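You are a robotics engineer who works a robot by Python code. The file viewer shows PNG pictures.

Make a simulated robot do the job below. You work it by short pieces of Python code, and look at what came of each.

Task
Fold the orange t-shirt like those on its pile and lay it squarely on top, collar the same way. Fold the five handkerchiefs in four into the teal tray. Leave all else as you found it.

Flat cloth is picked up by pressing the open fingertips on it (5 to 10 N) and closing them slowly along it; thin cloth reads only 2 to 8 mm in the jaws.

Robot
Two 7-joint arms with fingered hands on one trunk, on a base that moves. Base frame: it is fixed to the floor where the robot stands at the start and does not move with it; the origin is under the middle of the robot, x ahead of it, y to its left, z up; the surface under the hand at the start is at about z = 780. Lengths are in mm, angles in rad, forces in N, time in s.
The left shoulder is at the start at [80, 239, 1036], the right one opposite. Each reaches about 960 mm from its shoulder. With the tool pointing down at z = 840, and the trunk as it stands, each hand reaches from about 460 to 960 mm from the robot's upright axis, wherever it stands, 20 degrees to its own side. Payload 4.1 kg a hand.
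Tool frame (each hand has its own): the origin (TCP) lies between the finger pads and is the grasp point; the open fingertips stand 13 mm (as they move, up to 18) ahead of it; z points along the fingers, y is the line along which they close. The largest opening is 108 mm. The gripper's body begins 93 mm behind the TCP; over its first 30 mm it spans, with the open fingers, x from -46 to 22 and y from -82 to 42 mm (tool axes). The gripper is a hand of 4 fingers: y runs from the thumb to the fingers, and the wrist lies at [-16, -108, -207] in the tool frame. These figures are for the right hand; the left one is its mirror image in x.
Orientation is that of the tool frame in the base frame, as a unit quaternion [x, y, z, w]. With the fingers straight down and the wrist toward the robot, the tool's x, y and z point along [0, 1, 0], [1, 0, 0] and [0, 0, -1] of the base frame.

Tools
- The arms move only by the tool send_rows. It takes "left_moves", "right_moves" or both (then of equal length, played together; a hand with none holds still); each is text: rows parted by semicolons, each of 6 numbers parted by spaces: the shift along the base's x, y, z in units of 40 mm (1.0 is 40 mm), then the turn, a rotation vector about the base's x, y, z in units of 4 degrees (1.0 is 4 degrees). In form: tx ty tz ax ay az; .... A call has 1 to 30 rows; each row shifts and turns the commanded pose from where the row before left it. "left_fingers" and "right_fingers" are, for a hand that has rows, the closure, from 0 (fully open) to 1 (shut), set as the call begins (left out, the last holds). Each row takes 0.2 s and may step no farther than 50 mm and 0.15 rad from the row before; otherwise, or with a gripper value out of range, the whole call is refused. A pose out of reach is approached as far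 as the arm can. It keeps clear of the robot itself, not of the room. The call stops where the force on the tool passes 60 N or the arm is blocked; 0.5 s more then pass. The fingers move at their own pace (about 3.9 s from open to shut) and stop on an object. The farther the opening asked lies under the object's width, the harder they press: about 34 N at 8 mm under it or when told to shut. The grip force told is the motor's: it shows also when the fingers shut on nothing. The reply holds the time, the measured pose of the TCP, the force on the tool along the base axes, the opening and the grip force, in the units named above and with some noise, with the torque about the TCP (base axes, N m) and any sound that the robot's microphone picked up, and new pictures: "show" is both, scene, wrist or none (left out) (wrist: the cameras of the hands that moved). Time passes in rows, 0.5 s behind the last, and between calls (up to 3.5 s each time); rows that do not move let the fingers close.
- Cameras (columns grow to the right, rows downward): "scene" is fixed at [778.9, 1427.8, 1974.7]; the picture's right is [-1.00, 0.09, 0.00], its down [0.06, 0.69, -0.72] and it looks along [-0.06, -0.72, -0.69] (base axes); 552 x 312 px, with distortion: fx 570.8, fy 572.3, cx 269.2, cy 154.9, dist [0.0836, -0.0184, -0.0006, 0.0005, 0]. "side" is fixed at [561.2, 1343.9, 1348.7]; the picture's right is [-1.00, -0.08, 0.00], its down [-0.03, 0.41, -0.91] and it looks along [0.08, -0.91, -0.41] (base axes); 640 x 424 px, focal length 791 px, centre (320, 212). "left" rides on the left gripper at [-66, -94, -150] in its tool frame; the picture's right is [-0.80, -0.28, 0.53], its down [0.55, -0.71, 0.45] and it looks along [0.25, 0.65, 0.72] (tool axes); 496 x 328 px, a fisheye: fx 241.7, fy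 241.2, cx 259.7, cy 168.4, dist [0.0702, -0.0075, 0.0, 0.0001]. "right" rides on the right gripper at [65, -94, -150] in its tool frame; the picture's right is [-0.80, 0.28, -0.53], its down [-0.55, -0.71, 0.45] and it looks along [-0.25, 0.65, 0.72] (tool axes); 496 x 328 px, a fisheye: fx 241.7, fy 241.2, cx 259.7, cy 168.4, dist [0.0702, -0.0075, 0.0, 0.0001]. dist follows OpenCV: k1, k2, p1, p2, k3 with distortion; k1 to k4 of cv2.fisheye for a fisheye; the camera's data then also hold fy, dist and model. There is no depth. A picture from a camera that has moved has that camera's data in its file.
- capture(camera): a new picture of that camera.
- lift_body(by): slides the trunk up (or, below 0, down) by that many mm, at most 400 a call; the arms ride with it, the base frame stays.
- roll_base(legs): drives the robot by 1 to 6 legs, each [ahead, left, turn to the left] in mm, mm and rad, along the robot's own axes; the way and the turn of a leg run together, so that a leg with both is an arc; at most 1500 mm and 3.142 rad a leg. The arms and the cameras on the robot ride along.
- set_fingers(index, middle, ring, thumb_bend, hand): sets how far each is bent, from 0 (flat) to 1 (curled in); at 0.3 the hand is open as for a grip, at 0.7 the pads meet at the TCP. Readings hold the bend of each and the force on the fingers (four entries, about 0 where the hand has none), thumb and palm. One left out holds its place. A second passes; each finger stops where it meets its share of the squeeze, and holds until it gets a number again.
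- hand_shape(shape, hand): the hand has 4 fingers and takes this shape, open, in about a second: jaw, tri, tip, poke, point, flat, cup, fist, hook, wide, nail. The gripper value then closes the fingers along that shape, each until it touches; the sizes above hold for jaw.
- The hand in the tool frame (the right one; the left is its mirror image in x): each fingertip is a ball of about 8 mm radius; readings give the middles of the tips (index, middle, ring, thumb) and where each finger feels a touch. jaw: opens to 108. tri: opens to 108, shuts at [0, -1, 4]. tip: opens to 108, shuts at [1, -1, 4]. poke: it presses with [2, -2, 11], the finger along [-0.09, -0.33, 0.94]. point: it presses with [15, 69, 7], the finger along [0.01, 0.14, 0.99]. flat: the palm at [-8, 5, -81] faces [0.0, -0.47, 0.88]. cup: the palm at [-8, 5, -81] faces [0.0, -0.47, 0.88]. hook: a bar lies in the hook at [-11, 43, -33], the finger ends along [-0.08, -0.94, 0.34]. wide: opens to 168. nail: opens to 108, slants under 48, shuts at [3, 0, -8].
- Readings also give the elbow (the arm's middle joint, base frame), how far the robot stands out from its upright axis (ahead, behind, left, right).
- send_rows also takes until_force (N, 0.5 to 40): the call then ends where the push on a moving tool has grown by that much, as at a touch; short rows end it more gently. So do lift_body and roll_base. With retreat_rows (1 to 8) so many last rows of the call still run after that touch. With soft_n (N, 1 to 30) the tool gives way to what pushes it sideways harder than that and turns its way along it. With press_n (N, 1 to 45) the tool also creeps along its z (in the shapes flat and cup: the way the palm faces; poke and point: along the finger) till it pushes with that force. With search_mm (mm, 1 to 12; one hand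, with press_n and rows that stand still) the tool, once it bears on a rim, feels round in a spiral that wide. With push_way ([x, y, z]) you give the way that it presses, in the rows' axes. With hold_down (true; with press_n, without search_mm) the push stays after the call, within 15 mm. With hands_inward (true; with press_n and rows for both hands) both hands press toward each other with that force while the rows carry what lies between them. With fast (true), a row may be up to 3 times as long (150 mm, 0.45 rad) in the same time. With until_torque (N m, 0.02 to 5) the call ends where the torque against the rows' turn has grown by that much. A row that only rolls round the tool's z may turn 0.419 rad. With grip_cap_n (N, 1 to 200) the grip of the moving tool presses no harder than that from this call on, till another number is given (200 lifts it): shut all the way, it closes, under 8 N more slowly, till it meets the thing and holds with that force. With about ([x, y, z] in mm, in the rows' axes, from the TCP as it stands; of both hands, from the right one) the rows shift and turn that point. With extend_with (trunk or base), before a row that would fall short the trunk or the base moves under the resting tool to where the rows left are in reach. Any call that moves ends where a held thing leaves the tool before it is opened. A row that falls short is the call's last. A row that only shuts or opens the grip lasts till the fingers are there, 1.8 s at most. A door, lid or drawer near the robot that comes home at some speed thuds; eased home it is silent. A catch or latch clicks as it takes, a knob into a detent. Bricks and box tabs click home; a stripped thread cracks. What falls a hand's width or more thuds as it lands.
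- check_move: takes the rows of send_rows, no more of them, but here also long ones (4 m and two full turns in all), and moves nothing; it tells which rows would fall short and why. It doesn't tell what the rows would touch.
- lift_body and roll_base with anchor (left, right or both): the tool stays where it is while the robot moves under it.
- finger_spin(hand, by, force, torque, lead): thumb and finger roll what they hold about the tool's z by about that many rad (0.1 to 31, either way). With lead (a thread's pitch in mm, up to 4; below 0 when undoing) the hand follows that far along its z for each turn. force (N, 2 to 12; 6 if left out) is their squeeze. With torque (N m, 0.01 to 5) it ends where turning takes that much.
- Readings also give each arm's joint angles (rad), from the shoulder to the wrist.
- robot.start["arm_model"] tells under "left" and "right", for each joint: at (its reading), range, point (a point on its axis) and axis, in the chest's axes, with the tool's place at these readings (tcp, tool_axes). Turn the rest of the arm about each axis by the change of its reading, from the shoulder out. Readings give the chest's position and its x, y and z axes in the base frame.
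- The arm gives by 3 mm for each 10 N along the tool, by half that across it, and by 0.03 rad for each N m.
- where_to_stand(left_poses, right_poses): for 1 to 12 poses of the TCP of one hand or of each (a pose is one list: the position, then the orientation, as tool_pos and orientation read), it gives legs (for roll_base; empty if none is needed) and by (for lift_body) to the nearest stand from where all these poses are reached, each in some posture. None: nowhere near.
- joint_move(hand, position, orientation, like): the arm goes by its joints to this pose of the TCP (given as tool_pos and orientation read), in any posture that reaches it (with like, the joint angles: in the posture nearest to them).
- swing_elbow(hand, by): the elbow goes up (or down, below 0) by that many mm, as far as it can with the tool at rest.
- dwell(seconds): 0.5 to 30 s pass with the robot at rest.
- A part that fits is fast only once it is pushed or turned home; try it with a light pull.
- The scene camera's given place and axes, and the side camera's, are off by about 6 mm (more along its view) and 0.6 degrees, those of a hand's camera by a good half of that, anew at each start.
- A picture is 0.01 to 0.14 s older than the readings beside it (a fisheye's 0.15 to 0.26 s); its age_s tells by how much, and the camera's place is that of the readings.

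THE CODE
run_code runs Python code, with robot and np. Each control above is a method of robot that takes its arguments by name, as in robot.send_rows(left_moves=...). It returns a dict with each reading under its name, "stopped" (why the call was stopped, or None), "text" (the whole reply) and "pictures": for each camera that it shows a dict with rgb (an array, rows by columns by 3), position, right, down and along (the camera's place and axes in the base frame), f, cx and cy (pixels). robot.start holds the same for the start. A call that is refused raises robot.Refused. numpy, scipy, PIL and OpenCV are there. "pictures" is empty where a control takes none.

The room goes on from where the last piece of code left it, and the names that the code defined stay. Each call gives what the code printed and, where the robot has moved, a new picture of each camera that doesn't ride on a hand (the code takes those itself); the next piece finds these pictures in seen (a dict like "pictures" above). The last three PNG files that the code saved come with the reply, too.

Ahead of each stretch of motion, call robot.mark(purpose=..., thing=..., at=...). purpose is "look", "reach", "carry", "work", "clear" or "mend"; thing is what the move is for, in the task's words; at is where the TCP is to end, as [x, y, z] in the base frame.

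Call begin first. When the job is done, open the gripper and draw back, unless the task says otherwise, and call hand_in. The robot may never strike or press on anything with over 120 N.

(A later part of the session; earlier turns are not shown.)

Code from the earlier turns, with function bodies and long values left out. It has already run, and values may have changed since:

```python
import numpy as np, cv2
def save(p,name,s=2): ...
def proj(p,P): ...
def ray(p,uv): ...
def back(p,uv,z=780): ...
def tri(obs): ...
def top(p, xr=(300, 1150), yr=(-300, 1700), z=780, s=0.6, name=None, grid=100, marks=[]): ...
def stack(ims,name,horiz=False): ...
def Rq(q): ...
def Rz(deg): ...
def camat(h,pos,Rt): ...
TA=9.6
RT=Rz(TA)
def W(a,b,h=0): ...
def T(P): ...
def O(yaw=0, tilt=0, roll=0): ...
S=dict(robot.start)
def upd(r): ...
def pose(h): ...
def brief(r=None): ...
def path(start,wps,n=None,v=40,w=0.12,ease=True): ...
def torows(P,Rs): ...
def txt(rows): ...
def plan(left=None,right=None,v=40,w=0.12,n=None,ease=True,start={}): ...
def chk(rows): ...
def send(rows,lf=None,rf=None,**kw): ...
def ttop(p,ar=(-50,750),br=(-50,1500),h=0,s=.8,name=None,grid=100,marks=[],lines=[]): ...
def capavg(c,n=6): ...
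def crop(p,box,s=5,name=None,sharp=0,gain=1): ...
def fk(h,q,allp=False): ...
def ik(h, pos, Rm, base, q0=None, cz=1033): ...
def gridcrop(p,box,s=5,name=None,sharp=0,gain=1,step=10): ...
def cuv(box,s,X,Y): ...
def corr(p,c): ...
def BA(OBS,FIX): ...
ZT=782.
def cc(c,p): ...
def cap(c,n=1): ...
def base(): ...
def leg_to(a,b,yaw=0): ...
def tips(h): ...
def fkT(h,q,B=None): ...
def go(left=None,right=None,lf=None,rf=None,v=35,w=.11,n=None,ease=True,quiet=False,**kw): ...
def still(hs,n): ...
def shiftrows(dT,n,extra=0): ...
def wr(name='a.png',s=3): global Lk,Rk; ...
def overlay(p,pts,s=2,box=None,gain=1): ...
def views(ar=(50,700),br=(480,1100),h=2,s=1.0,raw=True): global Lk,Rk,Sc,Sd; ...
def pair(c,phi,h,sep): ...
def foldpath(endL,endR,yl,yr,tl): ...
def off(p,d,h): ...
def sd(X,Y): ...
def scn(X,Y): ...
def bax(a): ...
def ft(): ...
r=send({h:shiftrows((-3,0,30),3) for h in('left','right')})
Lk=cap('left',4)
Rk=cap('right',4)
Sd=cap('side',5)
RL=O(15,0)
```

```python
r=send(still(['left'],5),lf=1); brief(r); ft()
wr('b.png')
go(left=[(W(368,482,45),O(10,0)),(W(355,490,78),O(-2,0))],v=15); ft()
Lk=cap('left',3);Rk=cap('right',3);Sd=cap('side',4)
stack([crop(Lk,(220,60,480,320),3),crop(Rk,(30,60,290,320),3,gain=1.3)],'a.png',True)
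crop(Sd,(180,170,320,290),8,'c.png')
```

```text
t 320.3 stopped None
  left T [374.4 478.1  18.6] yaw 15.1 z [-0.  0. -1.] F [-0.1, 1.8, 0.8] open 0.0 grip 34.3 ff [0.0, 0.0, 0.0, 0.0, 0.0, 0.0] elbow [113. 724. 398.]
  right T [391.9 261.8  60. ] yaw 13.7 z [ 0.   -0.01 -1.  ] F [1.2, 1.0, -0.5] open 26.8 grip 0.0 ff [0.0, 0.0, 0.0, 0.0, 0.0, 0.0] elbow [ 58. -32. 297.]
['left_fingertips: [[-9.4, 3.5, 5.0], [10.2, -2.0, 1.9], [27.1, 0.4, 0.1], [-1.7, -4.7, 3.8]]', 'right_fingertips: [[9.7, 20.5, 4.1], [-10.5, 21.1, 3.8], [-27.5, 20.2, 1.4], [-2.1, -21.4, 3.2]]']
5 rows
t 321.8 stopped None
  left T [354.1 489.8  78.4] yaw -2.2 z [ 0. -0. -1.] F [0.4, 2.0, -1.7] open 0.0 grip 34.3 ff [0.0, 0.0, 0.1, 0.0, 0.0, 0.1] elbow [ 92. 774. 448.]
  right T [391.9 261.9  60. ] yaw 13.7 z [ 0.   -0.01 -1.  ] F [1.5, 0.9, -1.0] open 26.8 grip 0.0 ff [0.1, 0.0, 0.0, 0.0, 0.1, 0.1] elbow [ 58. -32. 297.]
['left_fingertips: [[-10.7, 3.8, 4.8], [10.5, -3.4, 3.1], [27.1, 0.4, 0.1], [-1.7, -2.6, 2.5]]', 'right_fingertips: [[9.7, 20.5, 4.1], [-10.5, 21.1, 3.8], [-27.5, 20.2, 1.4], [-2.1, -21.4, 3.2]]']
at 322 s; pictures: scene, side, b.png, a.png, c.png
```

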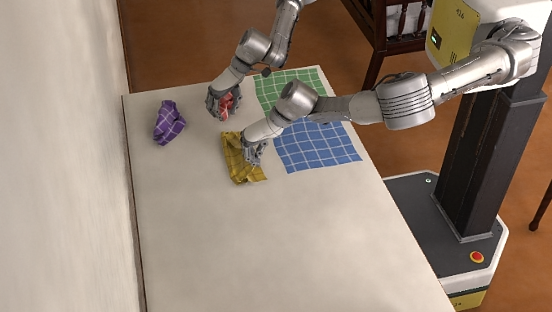

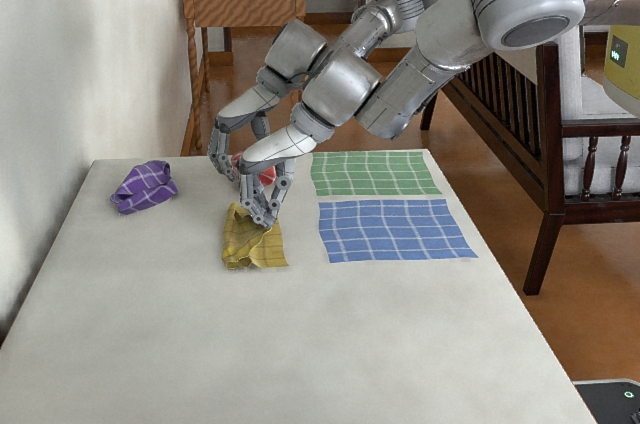

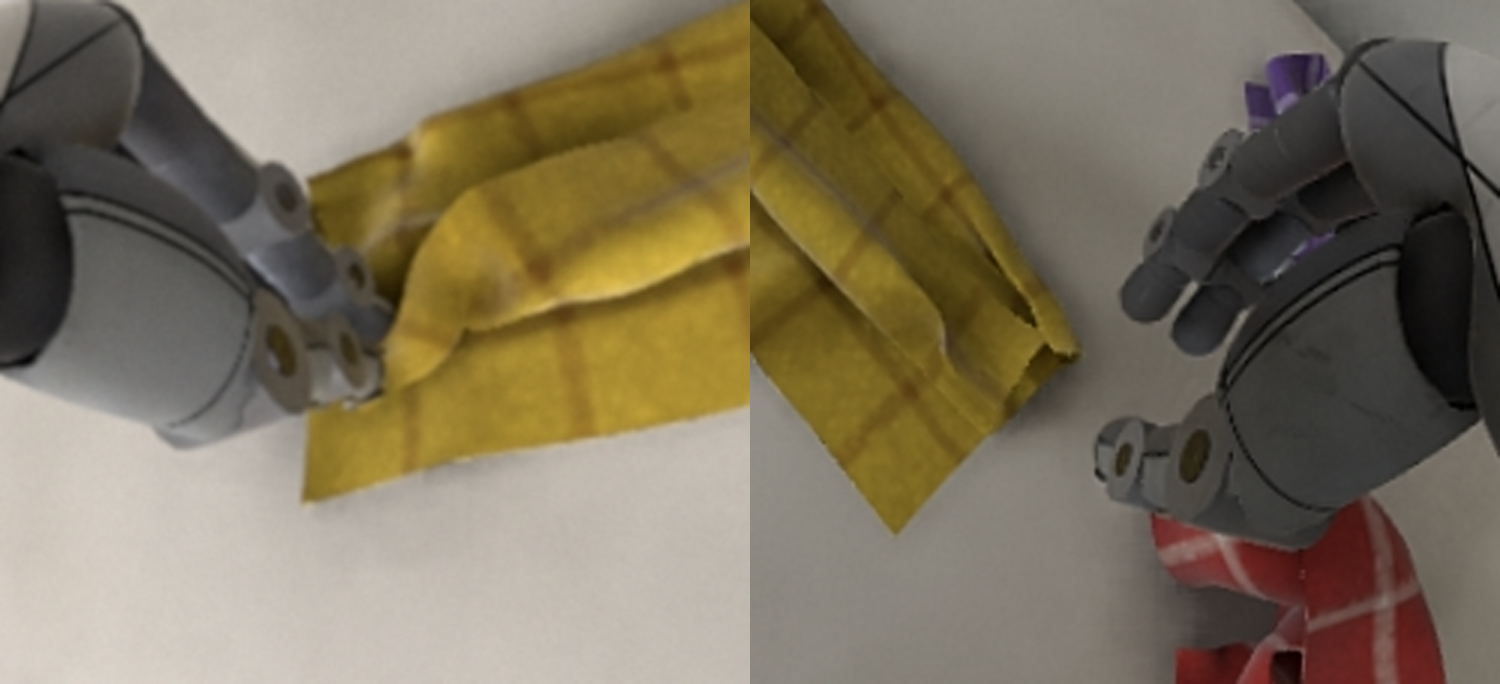

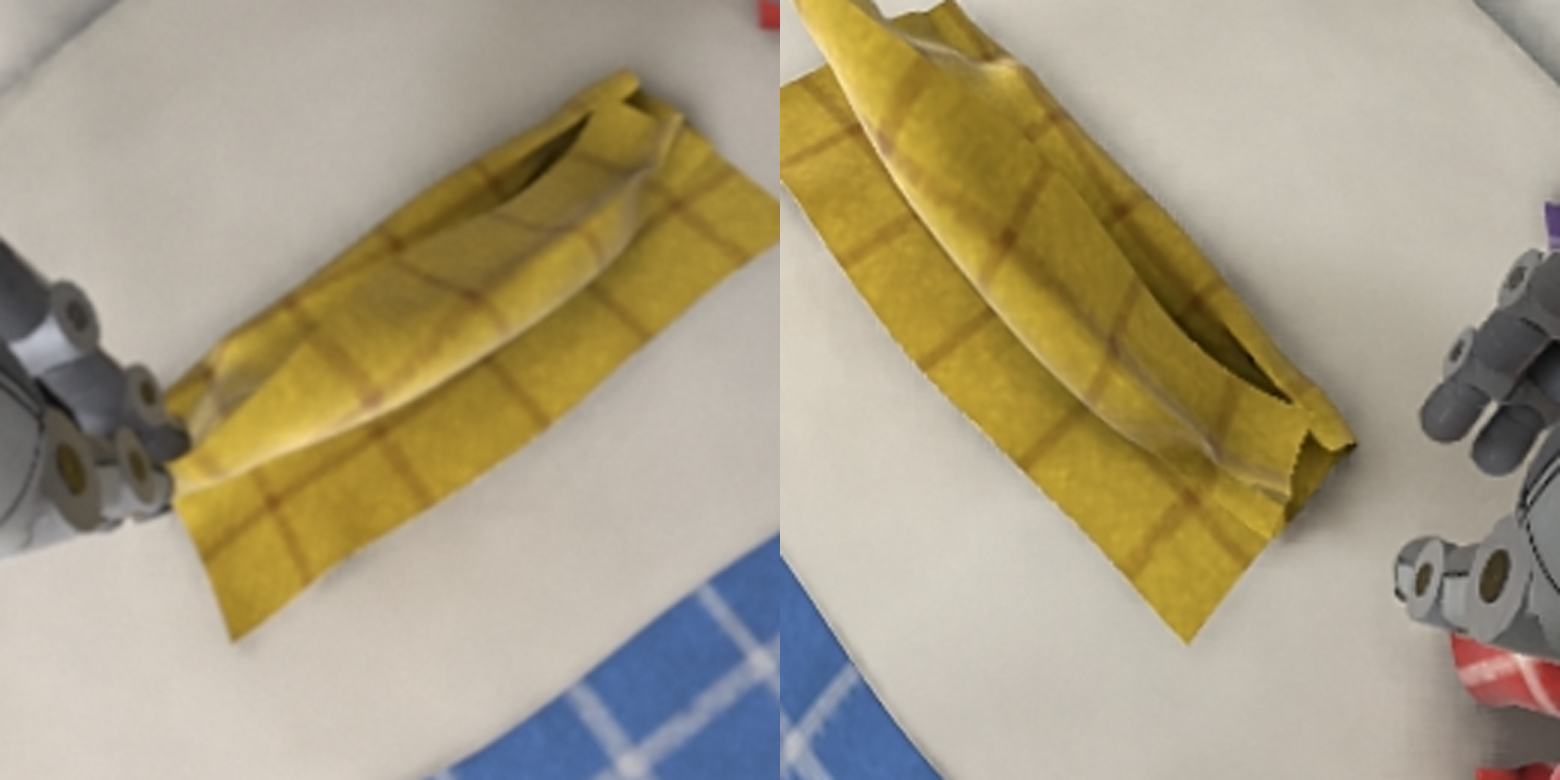

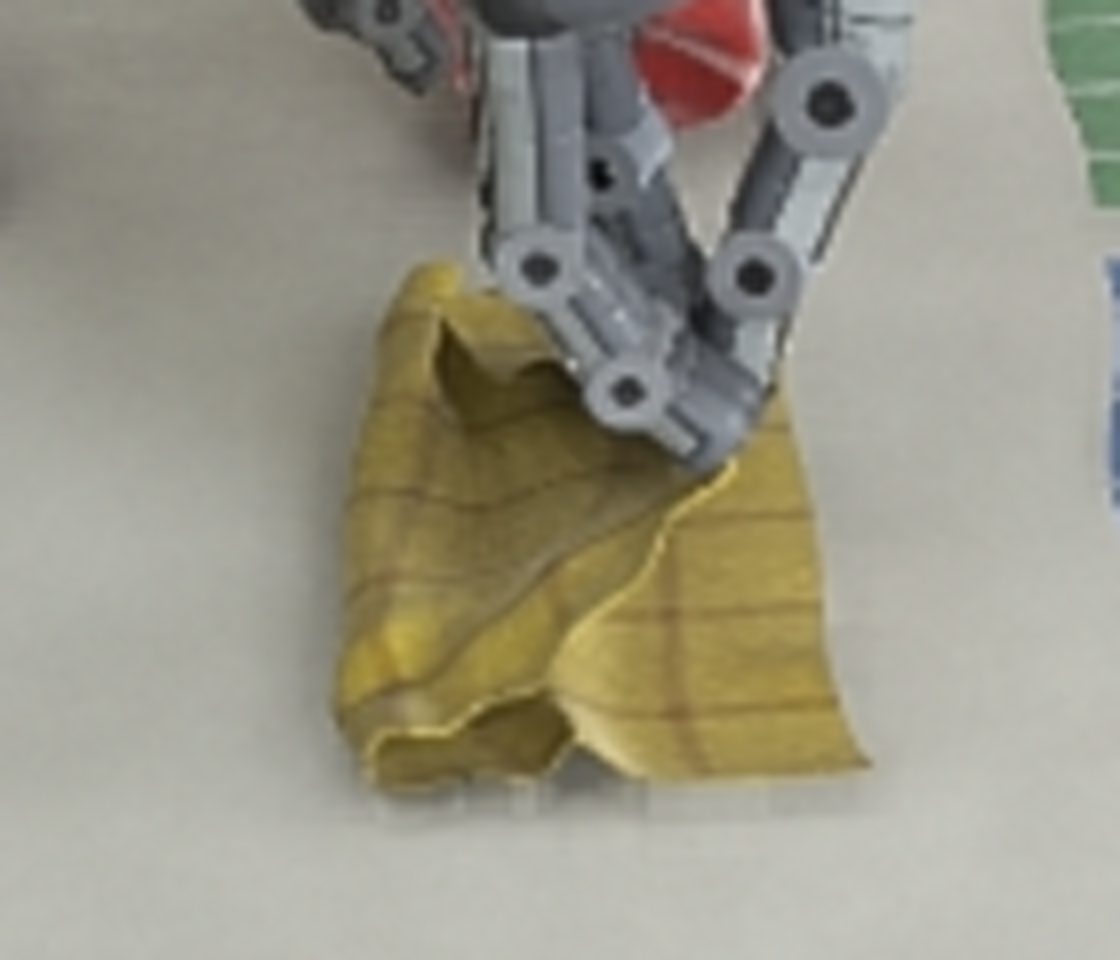

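```python
Lk=cap('left',5);Rk=cap('right',5)
stack([gridcrop(Lk,(380,70,470,150),8,gain=1.2),gridcrop(Rk,(150,165,240,245),8,gain=1.6)],'a.png',True)
print(T(Lk['position']),T(Rk['position']))
```

```text
[260.94858277 428.98091803 222.45024689] [288.99031102 305.80480518 212.03559981]
at 324 s; pictures: a.png
```

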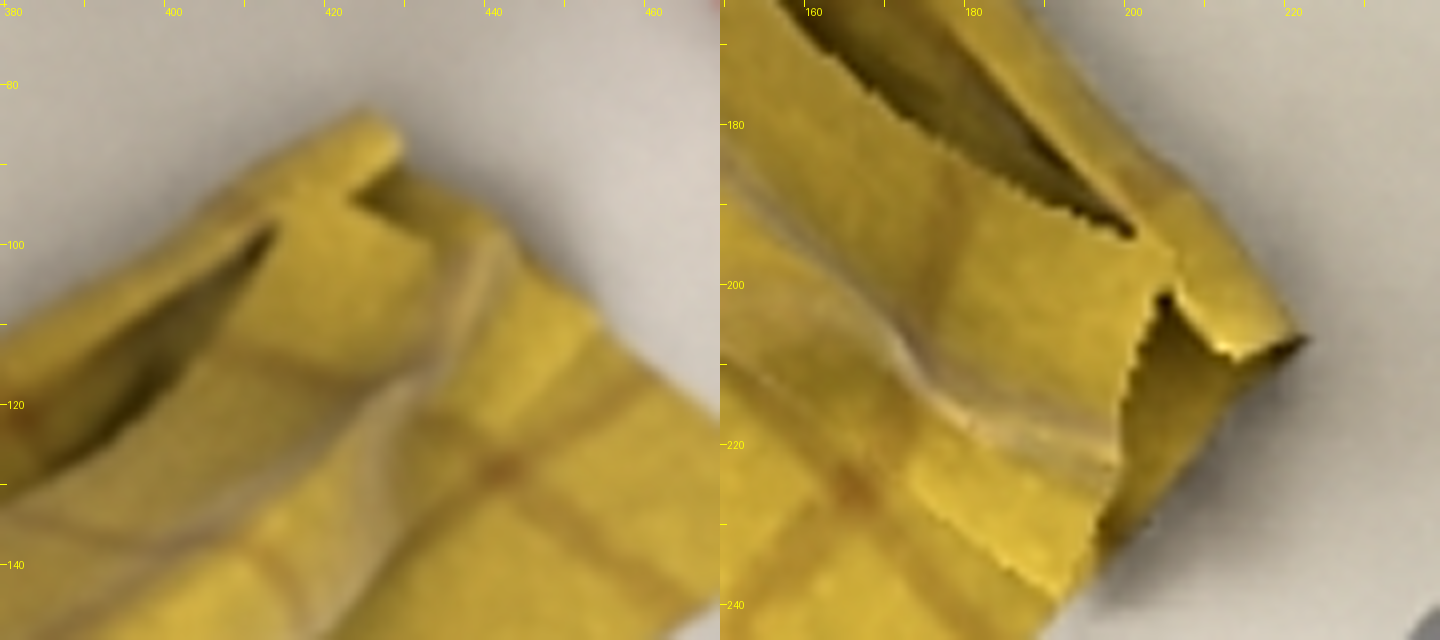

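```python
def t2(a,b,p=None,q=None):
    P,e=tri([(p or Lk,a),(q or Rk,b)]); return T(P).round(1).tolist(),round(e[0],1)
for n,a,b in [('corner',(423.5,94.5),(205,201)),('slit',(413.5,98),(201,193.5)),('rollend',(430,87),(214,209)),('apex',(454,109),(192,238)),('bump',(443,99),(199,222)),('line/edge',(404,112),(178,184)),('line/valley',(429,118),(174,208)),('cross',(441.5,128.5),(166,224.5))]:
    print(n,t2(a,b))
```

```text
corner ([399.4, 300.2, 16.6], 0.1)
slit ([406.3, 307.8, 11.1], 1.0)
rollend ([399.4, 289.5, 19.0], 0.9)
apex ([368.4, 286.3, 7.9], 0.6)
bump ([379.4, 291.7, 18.4], 0.5)
line/edge ([396.3, 329.2, 13.6], 2.2)
line/valley ([375.4, 315.8, 12.7], 0.7)
cross ([362.4, 310.9, 3.9], 0.6)
at 324 s; pictures: none, as the robot has not moved
```

```python
robot.mark(purpose="mend",thing="yellow handkerchief",at=list(W(350,480,345)))
go(left=[(W(360,488,150),O(-5,0)),(W(355,480,260),O(-8,0)),(W(350,480,345),O(-10,0))],v=28); ft()
Lk=cap('left',3);Rk=cap('right',3);Sd=cap('side',4);Sc=cap('scene',4)
stack([crop(Lk,(0,0,496,328),1.5),crop(Rk,(0,0,496,328),1.5,gain=1.3)],'a.png',True)
stack([crop(Sd,(170,40,340,290),3.2),crop(Sc,(190,60,300,210),5.3)],'c.png',True)
```

```text
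11 rows
t 327.2 stopped None
  left T [351.  480.3 344.7] yaw -9.7 z [-0.  0. -1.] F [1.1, 1.4, -0.5] open 0.0 grip 33.5 ff [0.1, 0.0, 0.1, 0.0, 0.1, 0.0] elbow [ 27. 777. 613.]
  right T [391.9 261.8  60. ] yaw 13.7 z [ 0.   -0.01 -1.  ] F [1.2, 1.5, -2.0] open 26.8 grip 0.0 ff [0.0, 0.1, 0.0, 0.1, 0.0, 0.0] elbow [ 58. -32. 297.]
['left_fingertips: [[-11.2, 6.1, 4.8], [9.9, -3.2, 2.0], [27.1, 0.4, 0.1], [-2.0, -1.7, 2.3]]', 'right_fingertips: [[9.7, 20.5, 4.1], [-10.5, 21.1, 3.8], [-27.5, 20.2, 1.4], [-2.1, -21.4, 3.2]]']
at 327 s; pictures: scene, side, a.png, c.png
```

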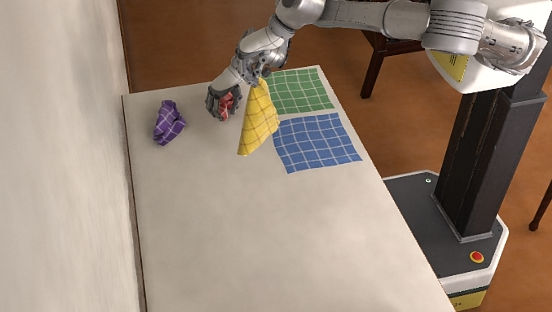

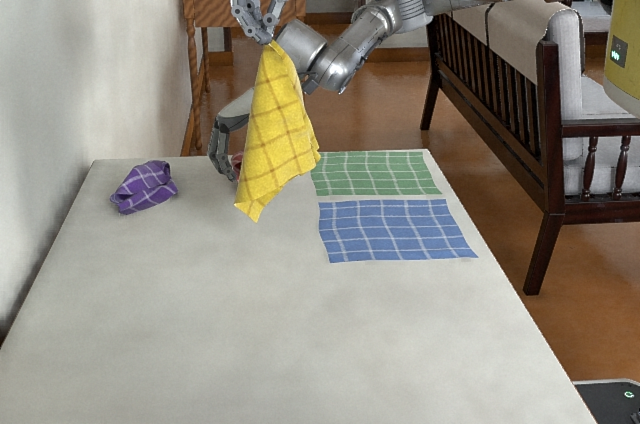

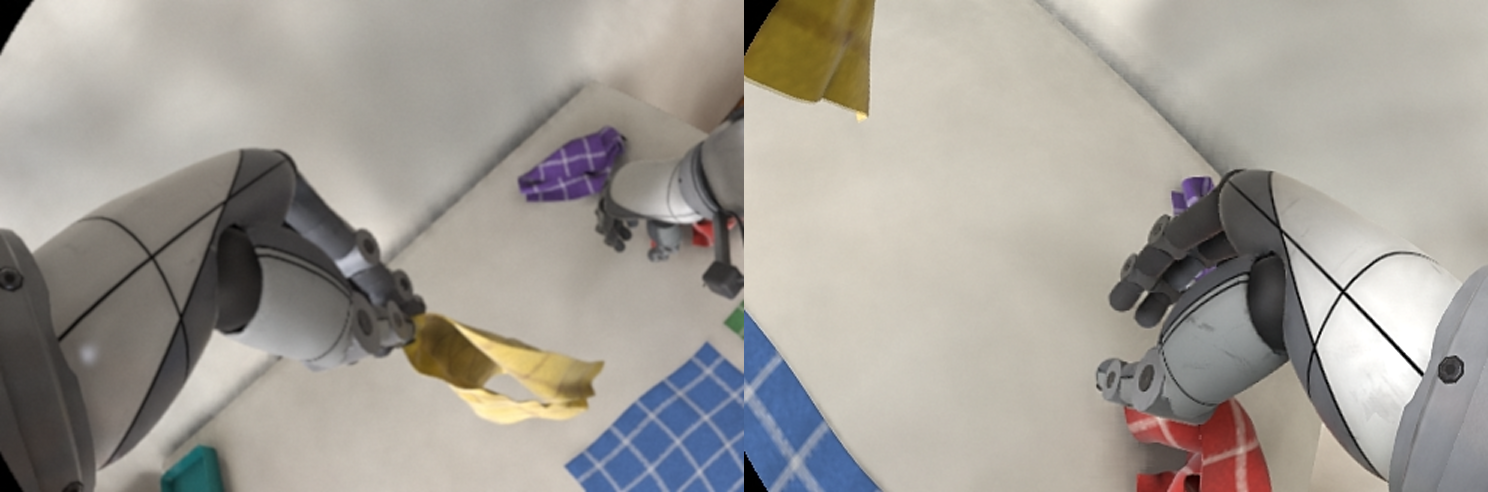

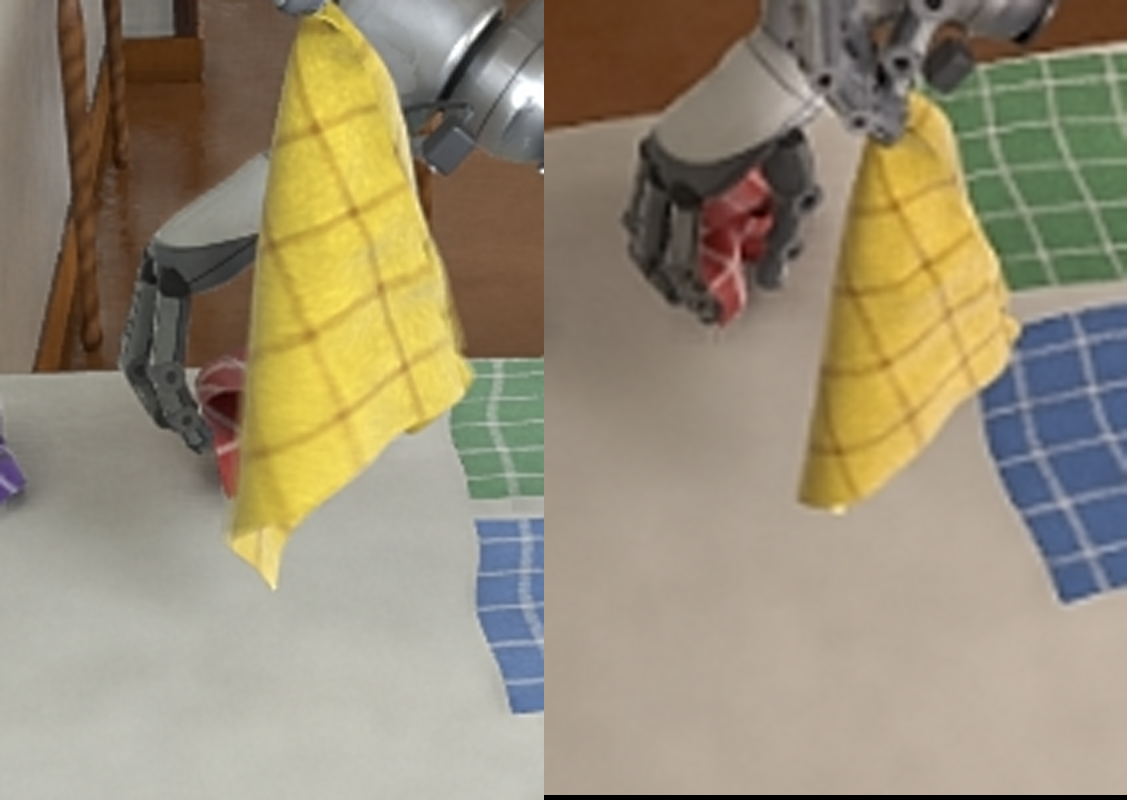

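```python
Lk=cap('left',5);Sd=cap('side',5);Sc=cap('scene',5)
stack([gridcrop(Lk,(260,195,420,295),8)],'a.png',True)
stack([gridcrop(Sd,(225,110,335,230),7),gridcrop(Sc,(230,90,295,165),11)],'c.png',True)
print(T(Lk['position']))
```

```text
[251.00136514 431.33826522 488.64093614]
at 331 s; pictures: a.png, c.png
```

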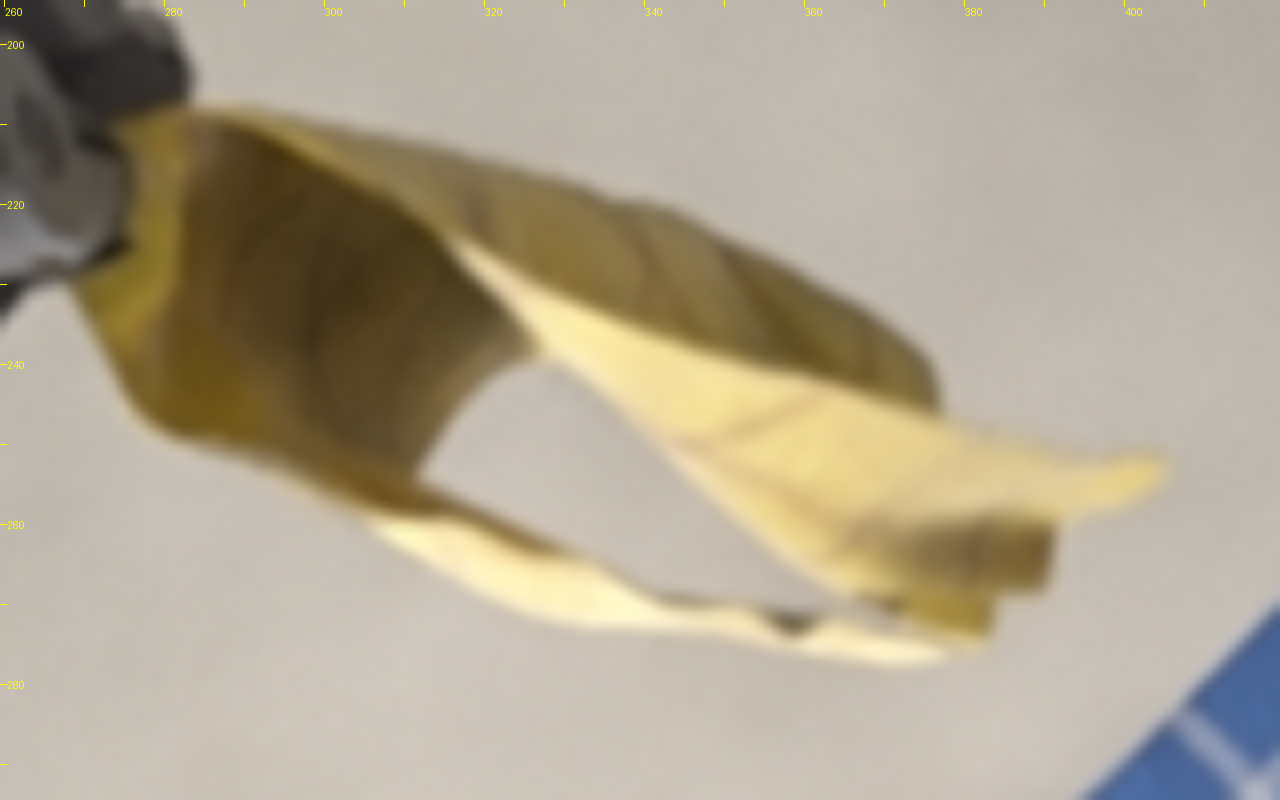

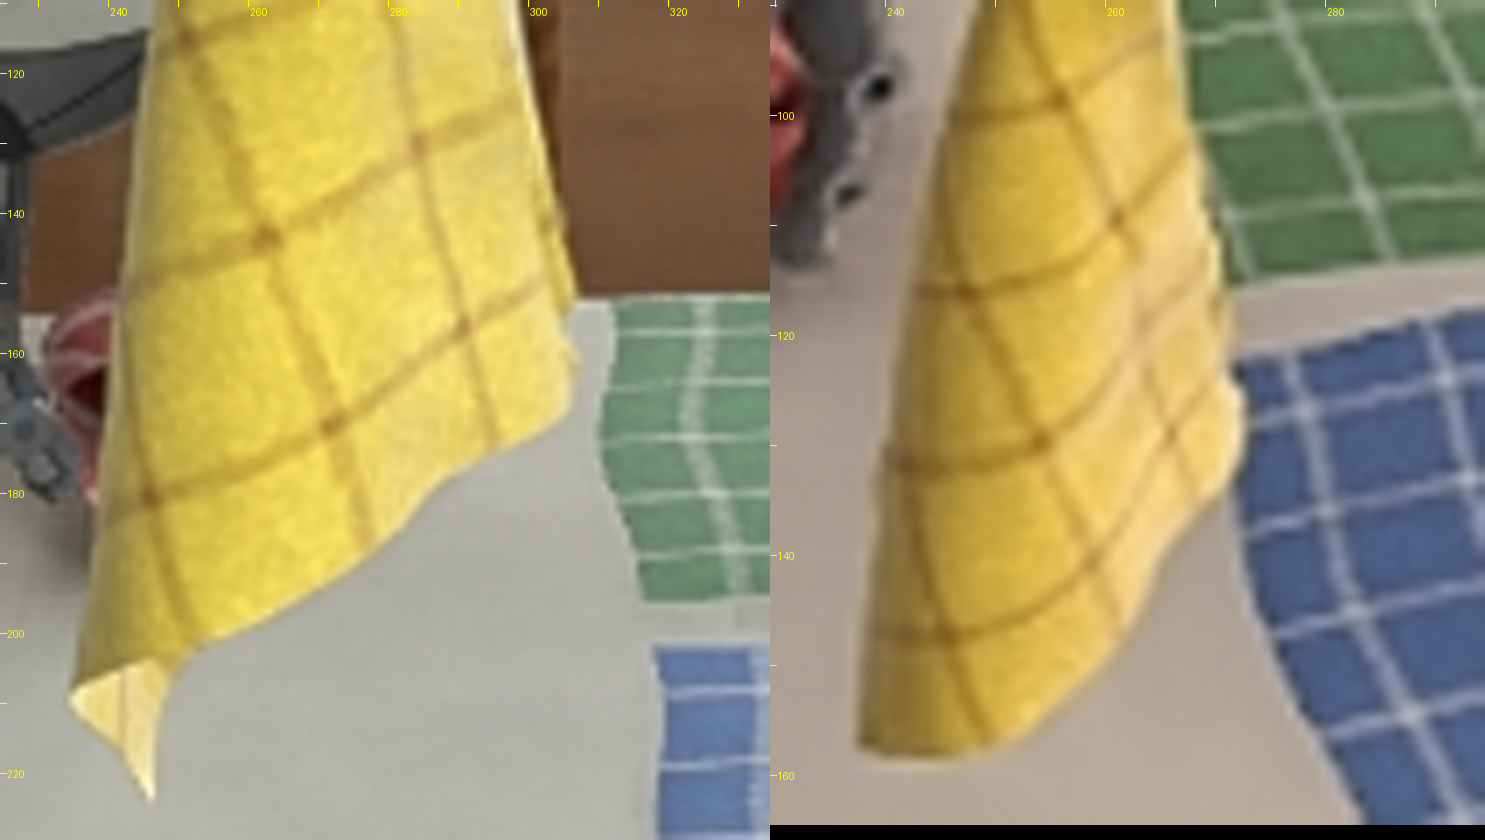

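```python
print(t2((377,277),(306,167),Lk,Sd), t2((377,277),(272,129),Lk,Sc), t2((306,167),(272,129),Sd,Sc))
print(t2((383,274),(306,153),Lk,Sd), t2((383,274),(306,160),Lk,Sd))
for uv in [(405,253),(391,260),(390,268),(383,274),(377,245)]:
    print(uv,[T(back(Lk,np.array(uv,float),ZT+h))[:2].round(0).tolist() for h in(150,130,110,80,50)])
Rk=cap('right',3); crop(Rk,(0,0,160,110),6,'a.png',gain=1.5)
```

```text
([292.2, 451.4, 138.6], 0.3) ([293.4, 451.0, 137.6], 1.5) ([293.5, 449.8, 137.6], 1.2)
([289.8, 441.9, 157.2], 1.9) ([290.5, 442.3, 146.2], 1.3)
(405, 253) [[291.0, 404.0], [294.0, 402.0], [296.0, 400.0], [300.0, 398.0], [303.0, 395.0]]
(391, 260) [[296.0, 423.0], [299.0, 423.0], [302.0, 422.0], [306.0, 421.0], [310.0, 421.0]]
(390, 268) [[289.0, 431.0], [291.0, 431.0], [293.0, 430.0], [297.0, 430.0], [300.0, 430.0]]
(383, 274) [[289.0, 442.0], [291.0, 443.0], [293.0, 444.0], [297.0, 445.0], [300.0, 446.0]]
(377, 245) [[324.0, 425.0], [328.0, 424.0], [332.0, 424.0], [339.0, 423.0], [345.0, 423.0]]
at 335 s; pictures: a.png
```

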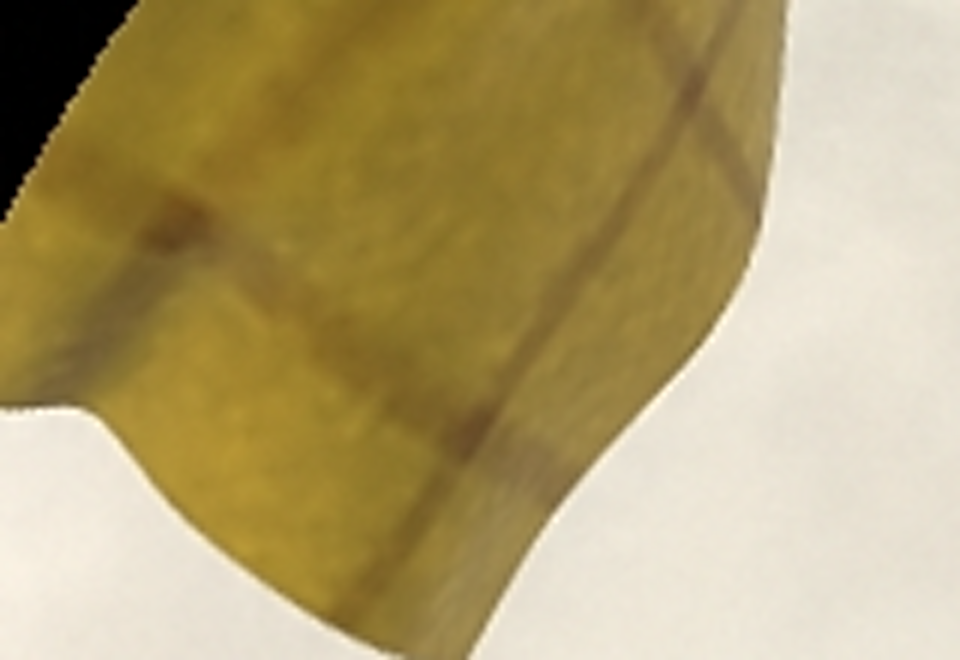

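```python
robot.mark(purpose="mend",thing="yellow handkerchief",at=list(W(430,590,225)))
go(left=[(W(345,490,322),O(0,0)),(W(375,535,285),O(8,0)),(W(415,585,235),O(8,0))],v=16)
def look3(sdbox,scbox,s1=3.2,s2=5):
    global Lk,Rk,Sd,Sc
    Lk=cap('left',3);Rk=cap('right',3);Sd=cap('side',4);Sc=cap('scene',4)
    stack([crop(Lk,(0,0,496,328),1.5),crop(Rk,(0,0,496,328),1.5,gain=1.3)],'a.png',True)
    stack([crop(Sd,sdbox,s1),crop(Sc,scbox,s2)],'c.png',True)
look3((130,90,340,310),(160,90,300,230))
```

```text
13 rows
t 337.9 stopped None
  left T [414.6 585.3 235.2] yaw 7.9 z [ 0.  0. -1.] F [-0.3, 0.7, 0.7] open 0.0 grip 33.5 ff [0.1, 0.0, 0.0, 0.0, 0.1, 0.0] elbow [ 51. 801. 549.]
  right T [391.8 262.1  60.1] yaw 13.7 z [ 0.   -0.01 -1.  ] F [1.3, 1.2, -1.9] open 26.8 grip 0.1 ff [0.0, 0.0, 0.0, 0.0, 0.1, 0.0] elbow [ 58. -32. 297.]
at 338 s; pictures: scene, side, a.png, c.png
```

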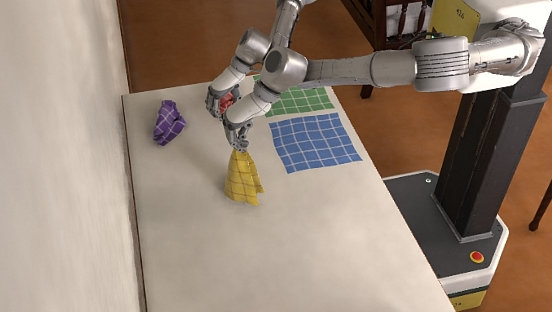

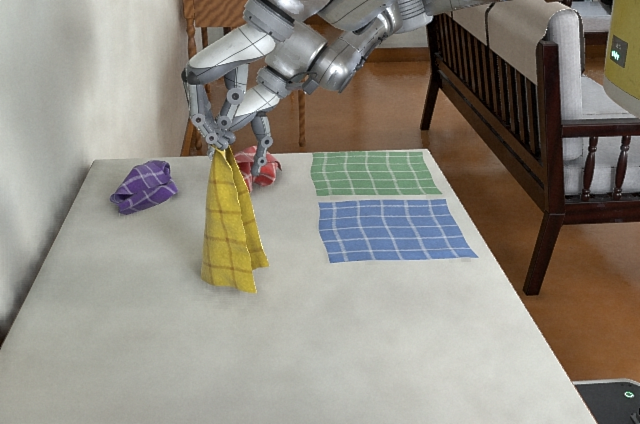

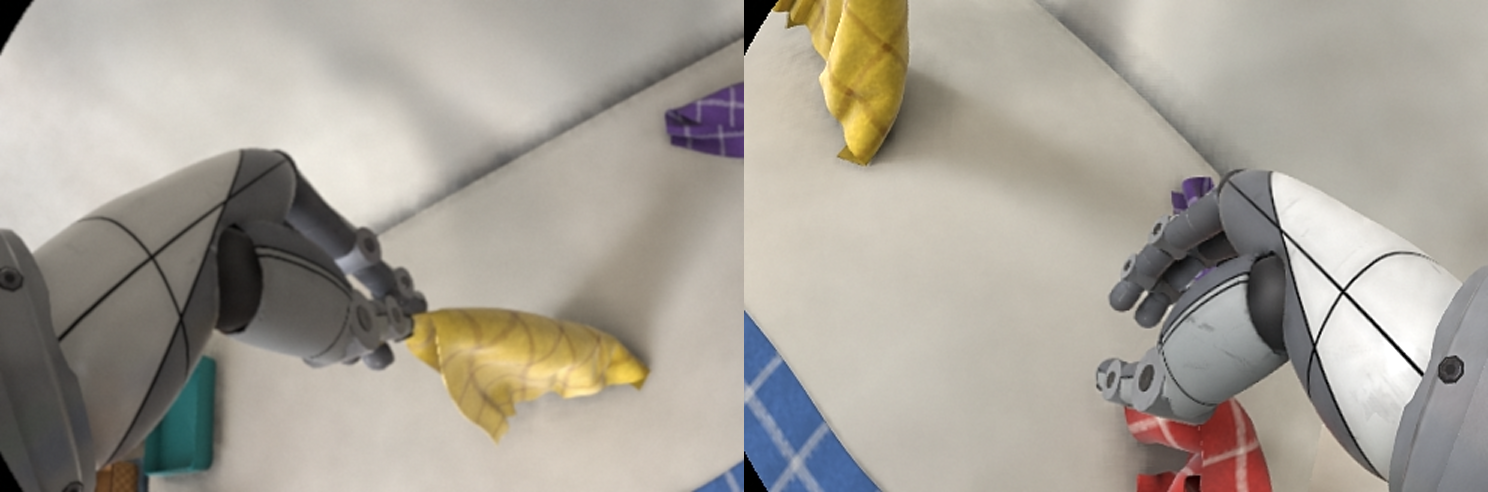

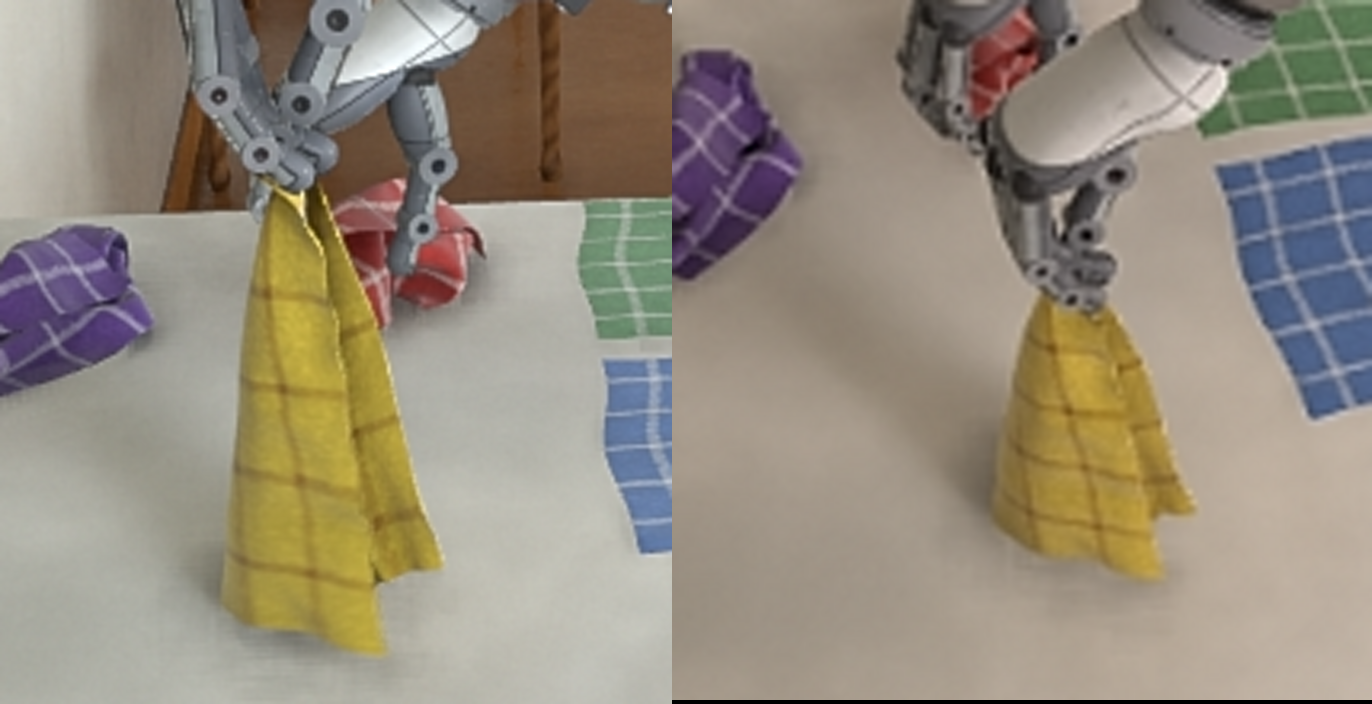

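```python
Lk=cap('left',5);Sd=cap('side',5);Sc=cap('scene',5)
stack([gridcrop(Lk,(270,190,440,305),7)],'a.png',True)
stack([gridcrop(Sd,(195,190,285,300),7),gridcrop(Sc,(215,150,275,215),12)],'c.png',True)
print(t2((268.5,266.5),(264.5,192.5),Sd,Sc), t2((250.5,294),(258,205.5),Sd,Sc))
```

```text
([354.9, 599.1, 52.0], 0.4) ([378.6, 612.5, 19.1], 2.8)
at 339 s; pictures: a.png, c.png
```

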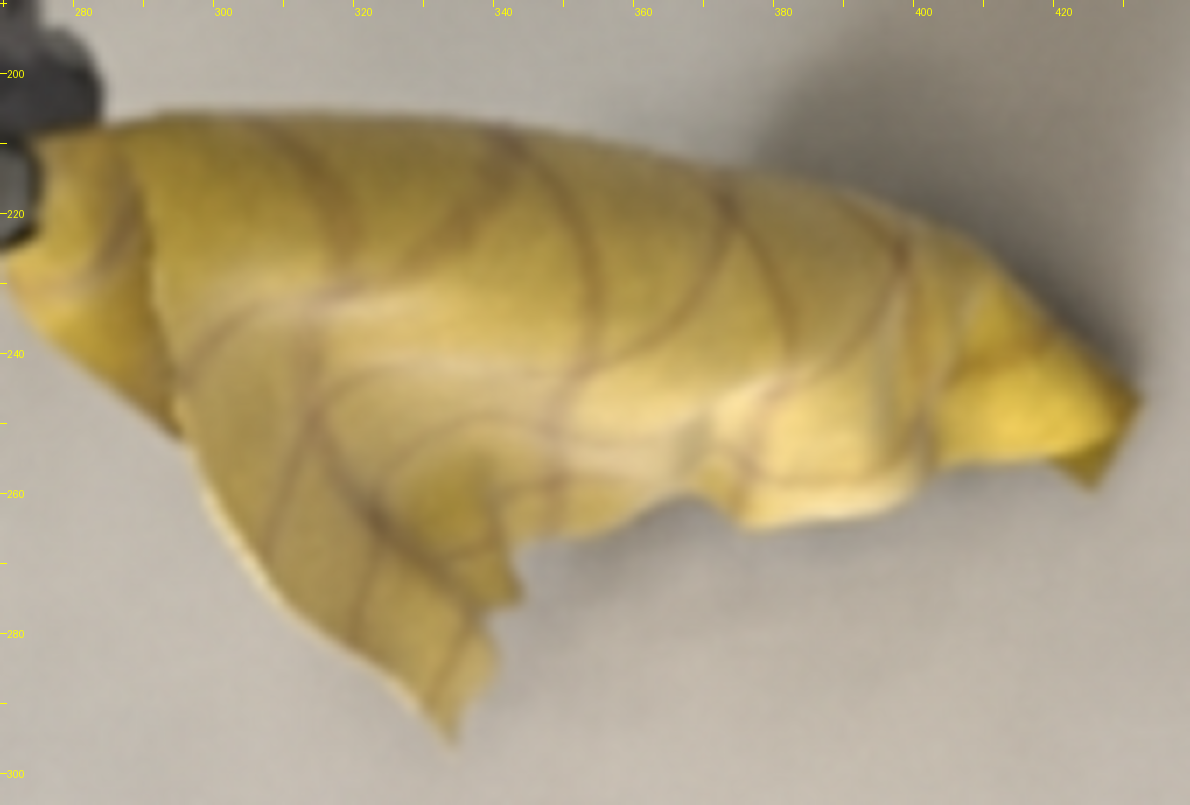

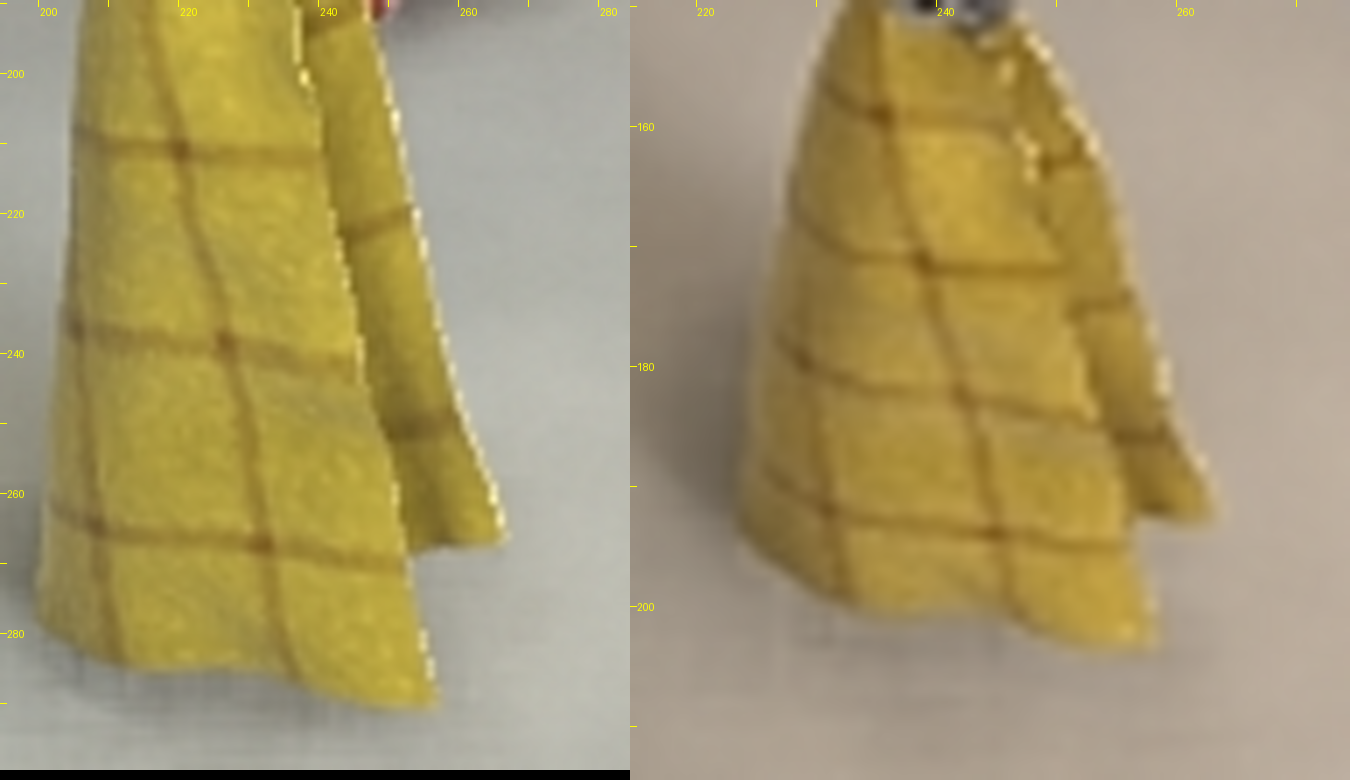

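```python
def t3(*obs):
    P,e=tri(list(obs)); return T(P).round(1).tolist(),np.round(e,1).tolist()
print('C2',t3((Lk,(334,296)),(Sd,(266.5,267)),(Sc,(263,192.7))))
print('C4',t3((Lk,(343.5,275.5)),(Sd,(256.5,290.5)),(Sc,(258,203.5))), t3((Sd,(256.5,290.5)),(Sc,(258,203.5))))
print('edge30',t3((Lk,(330.5,290)),(Sd,(260,249)),(Sc,(259,186))), t3((Lk,(320.5,282)),(Sd,(260,249)),(Sc,(259,186))))
print('edge73',t3((Lk,(320.5,282)),(Sd,(253.5,219)),(Sc,(256,174.5))), t3((Lk,(307.5,271)),(Sd,(253.5,219)),(Sc,(256,174.5))))
for uv in [(340,285),(338,277),(343.5,275.5),(342,268),(368,260),(376,265),(426,259),(432,247)]:
    print(uv,[T(back(Lk,np.array(uv,float),ZT+h))[:2].round(0).tolist() for h in(60,40,20,0)])
```

```text
C2 ([359.0, 598.1, 51.2], [1.7, 1.2, 0.6])
C4 ([377.8, 589.9, 8.6], [11.4, 5.0, 7.3]) ([373.3, 601.5, 16.3], [0.4, 0.4])
edge30 ([367.0, 593.4, 75.9], [0.0, 1.1, 1.1]) ([371.6, 601.1, 82.6], [7.7, 6.1, 2.2])
edge73 ([373.8, 589.9, 118.9], [0.3, 1.3, 1.3]) ([379.2, 598.6, 126.3], [9.1, 6.6, 2.7])
(340, 285) [[371.0, 584.0], [373.0, 589.0], [376.0, 594.0], [378.0, 598.0]]
(338, 277) [[382.0, 584.0], [385.0, 588.0], [388.0, 593.0], [391.0, 598.0]]
(343.5, 275.5) [[381.0, 576.0], [384.0, 580.0], [387.0, 585.0], [390.0, 589.0]]
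(342, 268) [[391.0, 575.0], [395.0, 579.0], [398.0, 583.0], [402.0, 588.0]]
(368, 260) [[389.0, 540.0], [392.0, 542.0], [396.0, 544.0], [399.0, 546.0]]
(376, 265) [[379.0, 533.0], [382.0, 535.0], [385.0, 536.0], [388.0, 538.0]]
(426, 259) [[362.0, 475.0], [363.0, 472.0], [365.0, 470.0], [367.0, 468.0]]
(432, 247) [[372.0, 462.0], [374.0, 459.0], [376.0, 456.0], [379.0, 453.0]]
at 339 s; pictures: none, as the robot has not moved
```

```python
def HS(p,yaw=0):
    p=np.radians(p); z=np.array([np.cos(p),0,-np.sin(p)]); y=np.array([0,-1.,0]); x=np.cross(y,z)
    return Rz(TA+yaw)@np.c_[x,y,z]
q0=S['right_joint angles']; ql=S['left_joint angles']; cz=S['chest position'][2]
for bb in (600,680,760):
  for ba in(-351,-400):
    print(ba,bb,[(p,round(float(ik('right',W(364,596,60),HS(p),(ba,bb,0),q0,cz)[0]),1)) for p in(25,35,50)], 'L',round(float(ik('left',*pose('left'),(ba,bb,0),ql,cz)[0]),1), np.round(ik('right',W(364,596,60),HS(35),(ba,bb,0),q0,cz)[1],2))
```

```text
-351 600 [(25, 0.0), (35, 0.0), (50, 0.0)] L 0.0 [ 0.85  0.04 -1.09  1.23 -0.29 -1.89  2.93]
-400 600 [(25, 0.0), (35, 0.0), (50, 0.0)] L 0.0 [ 0.94  0.01 -1.08  1.03 -0.23 -1.76  2.95]
-351 680 [(25, 0.0), (35, 0.0), (50, 0.0)] L 0.0 [ 0.78  0.22 -1.07  1.43 -0.29 -1.89  2.89]
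-400 680 [(25, 0.0), (35, 0.0), (50, 0.0)] L 0.0 [ 0.85  0.18 -1.03  1.24 -0.26 -1.76  2.88]
-351 760 [(25, 0.0), (35, 0.0), (50, 0.0)] L 0.0 [ 0.68  0.36 -0.97  1.56 -0.34 -1.82  2.81]
-400 760 [(25, 0.0), (35, 0.0), (50, 0.0)] L 7.4 [ 0.79  0.36 -1.01  1.4  -0.23 -1.73  2.86]
at 339 s; pictures: none, as the robot has not moved
```

```python
robot.mark(purpose="mend",thing="yellow handkerchief",at=list(W(235,620,235)))
go(left=[(W(395,612,235),O(10,0)),(W(330,622,235),O(12,0)),(W(235,620,235),O(12,0))],right=[(W(370,290,95),O(12,0,8)),(W(310,350,110),O(8,0,20)),(W(245,420,105),O(5,0,30))],v=22)
print((RT.T@pose('right')[1]).round(2))
look3((230,100,440,340),(220,100,360,250))
```

```text
13 rows
t 343.1 stopped None
  left T [234.8 619.7 234.8] yaw 12.2 z [-0.  0. -1.] F [1.4, 2.0, -0.5] open 0.0 grip 33.8 ff [0.0, 0.0, 0.0, 0.0, 0.1, 0.0] elbow [-35. 889. 571.]
  right T [244.9 420.3 104.9] yaw 5.2 z [-0.04  0.5  -0.87] F [1.8, -0.2, -1.3] open 26.8 grip 0.1 ff [0.0, 0.0, 0.1, 0.1, 0.0, 0.0] elbow [ 29. -22. 216.]
[[-0.08  1.   -0.04]
 [ 0.86  0.09  0.5 ]
 [ 0.5   0.   -0.87]]
at 343 s; pictures: scene, side, a.png, c.png
```

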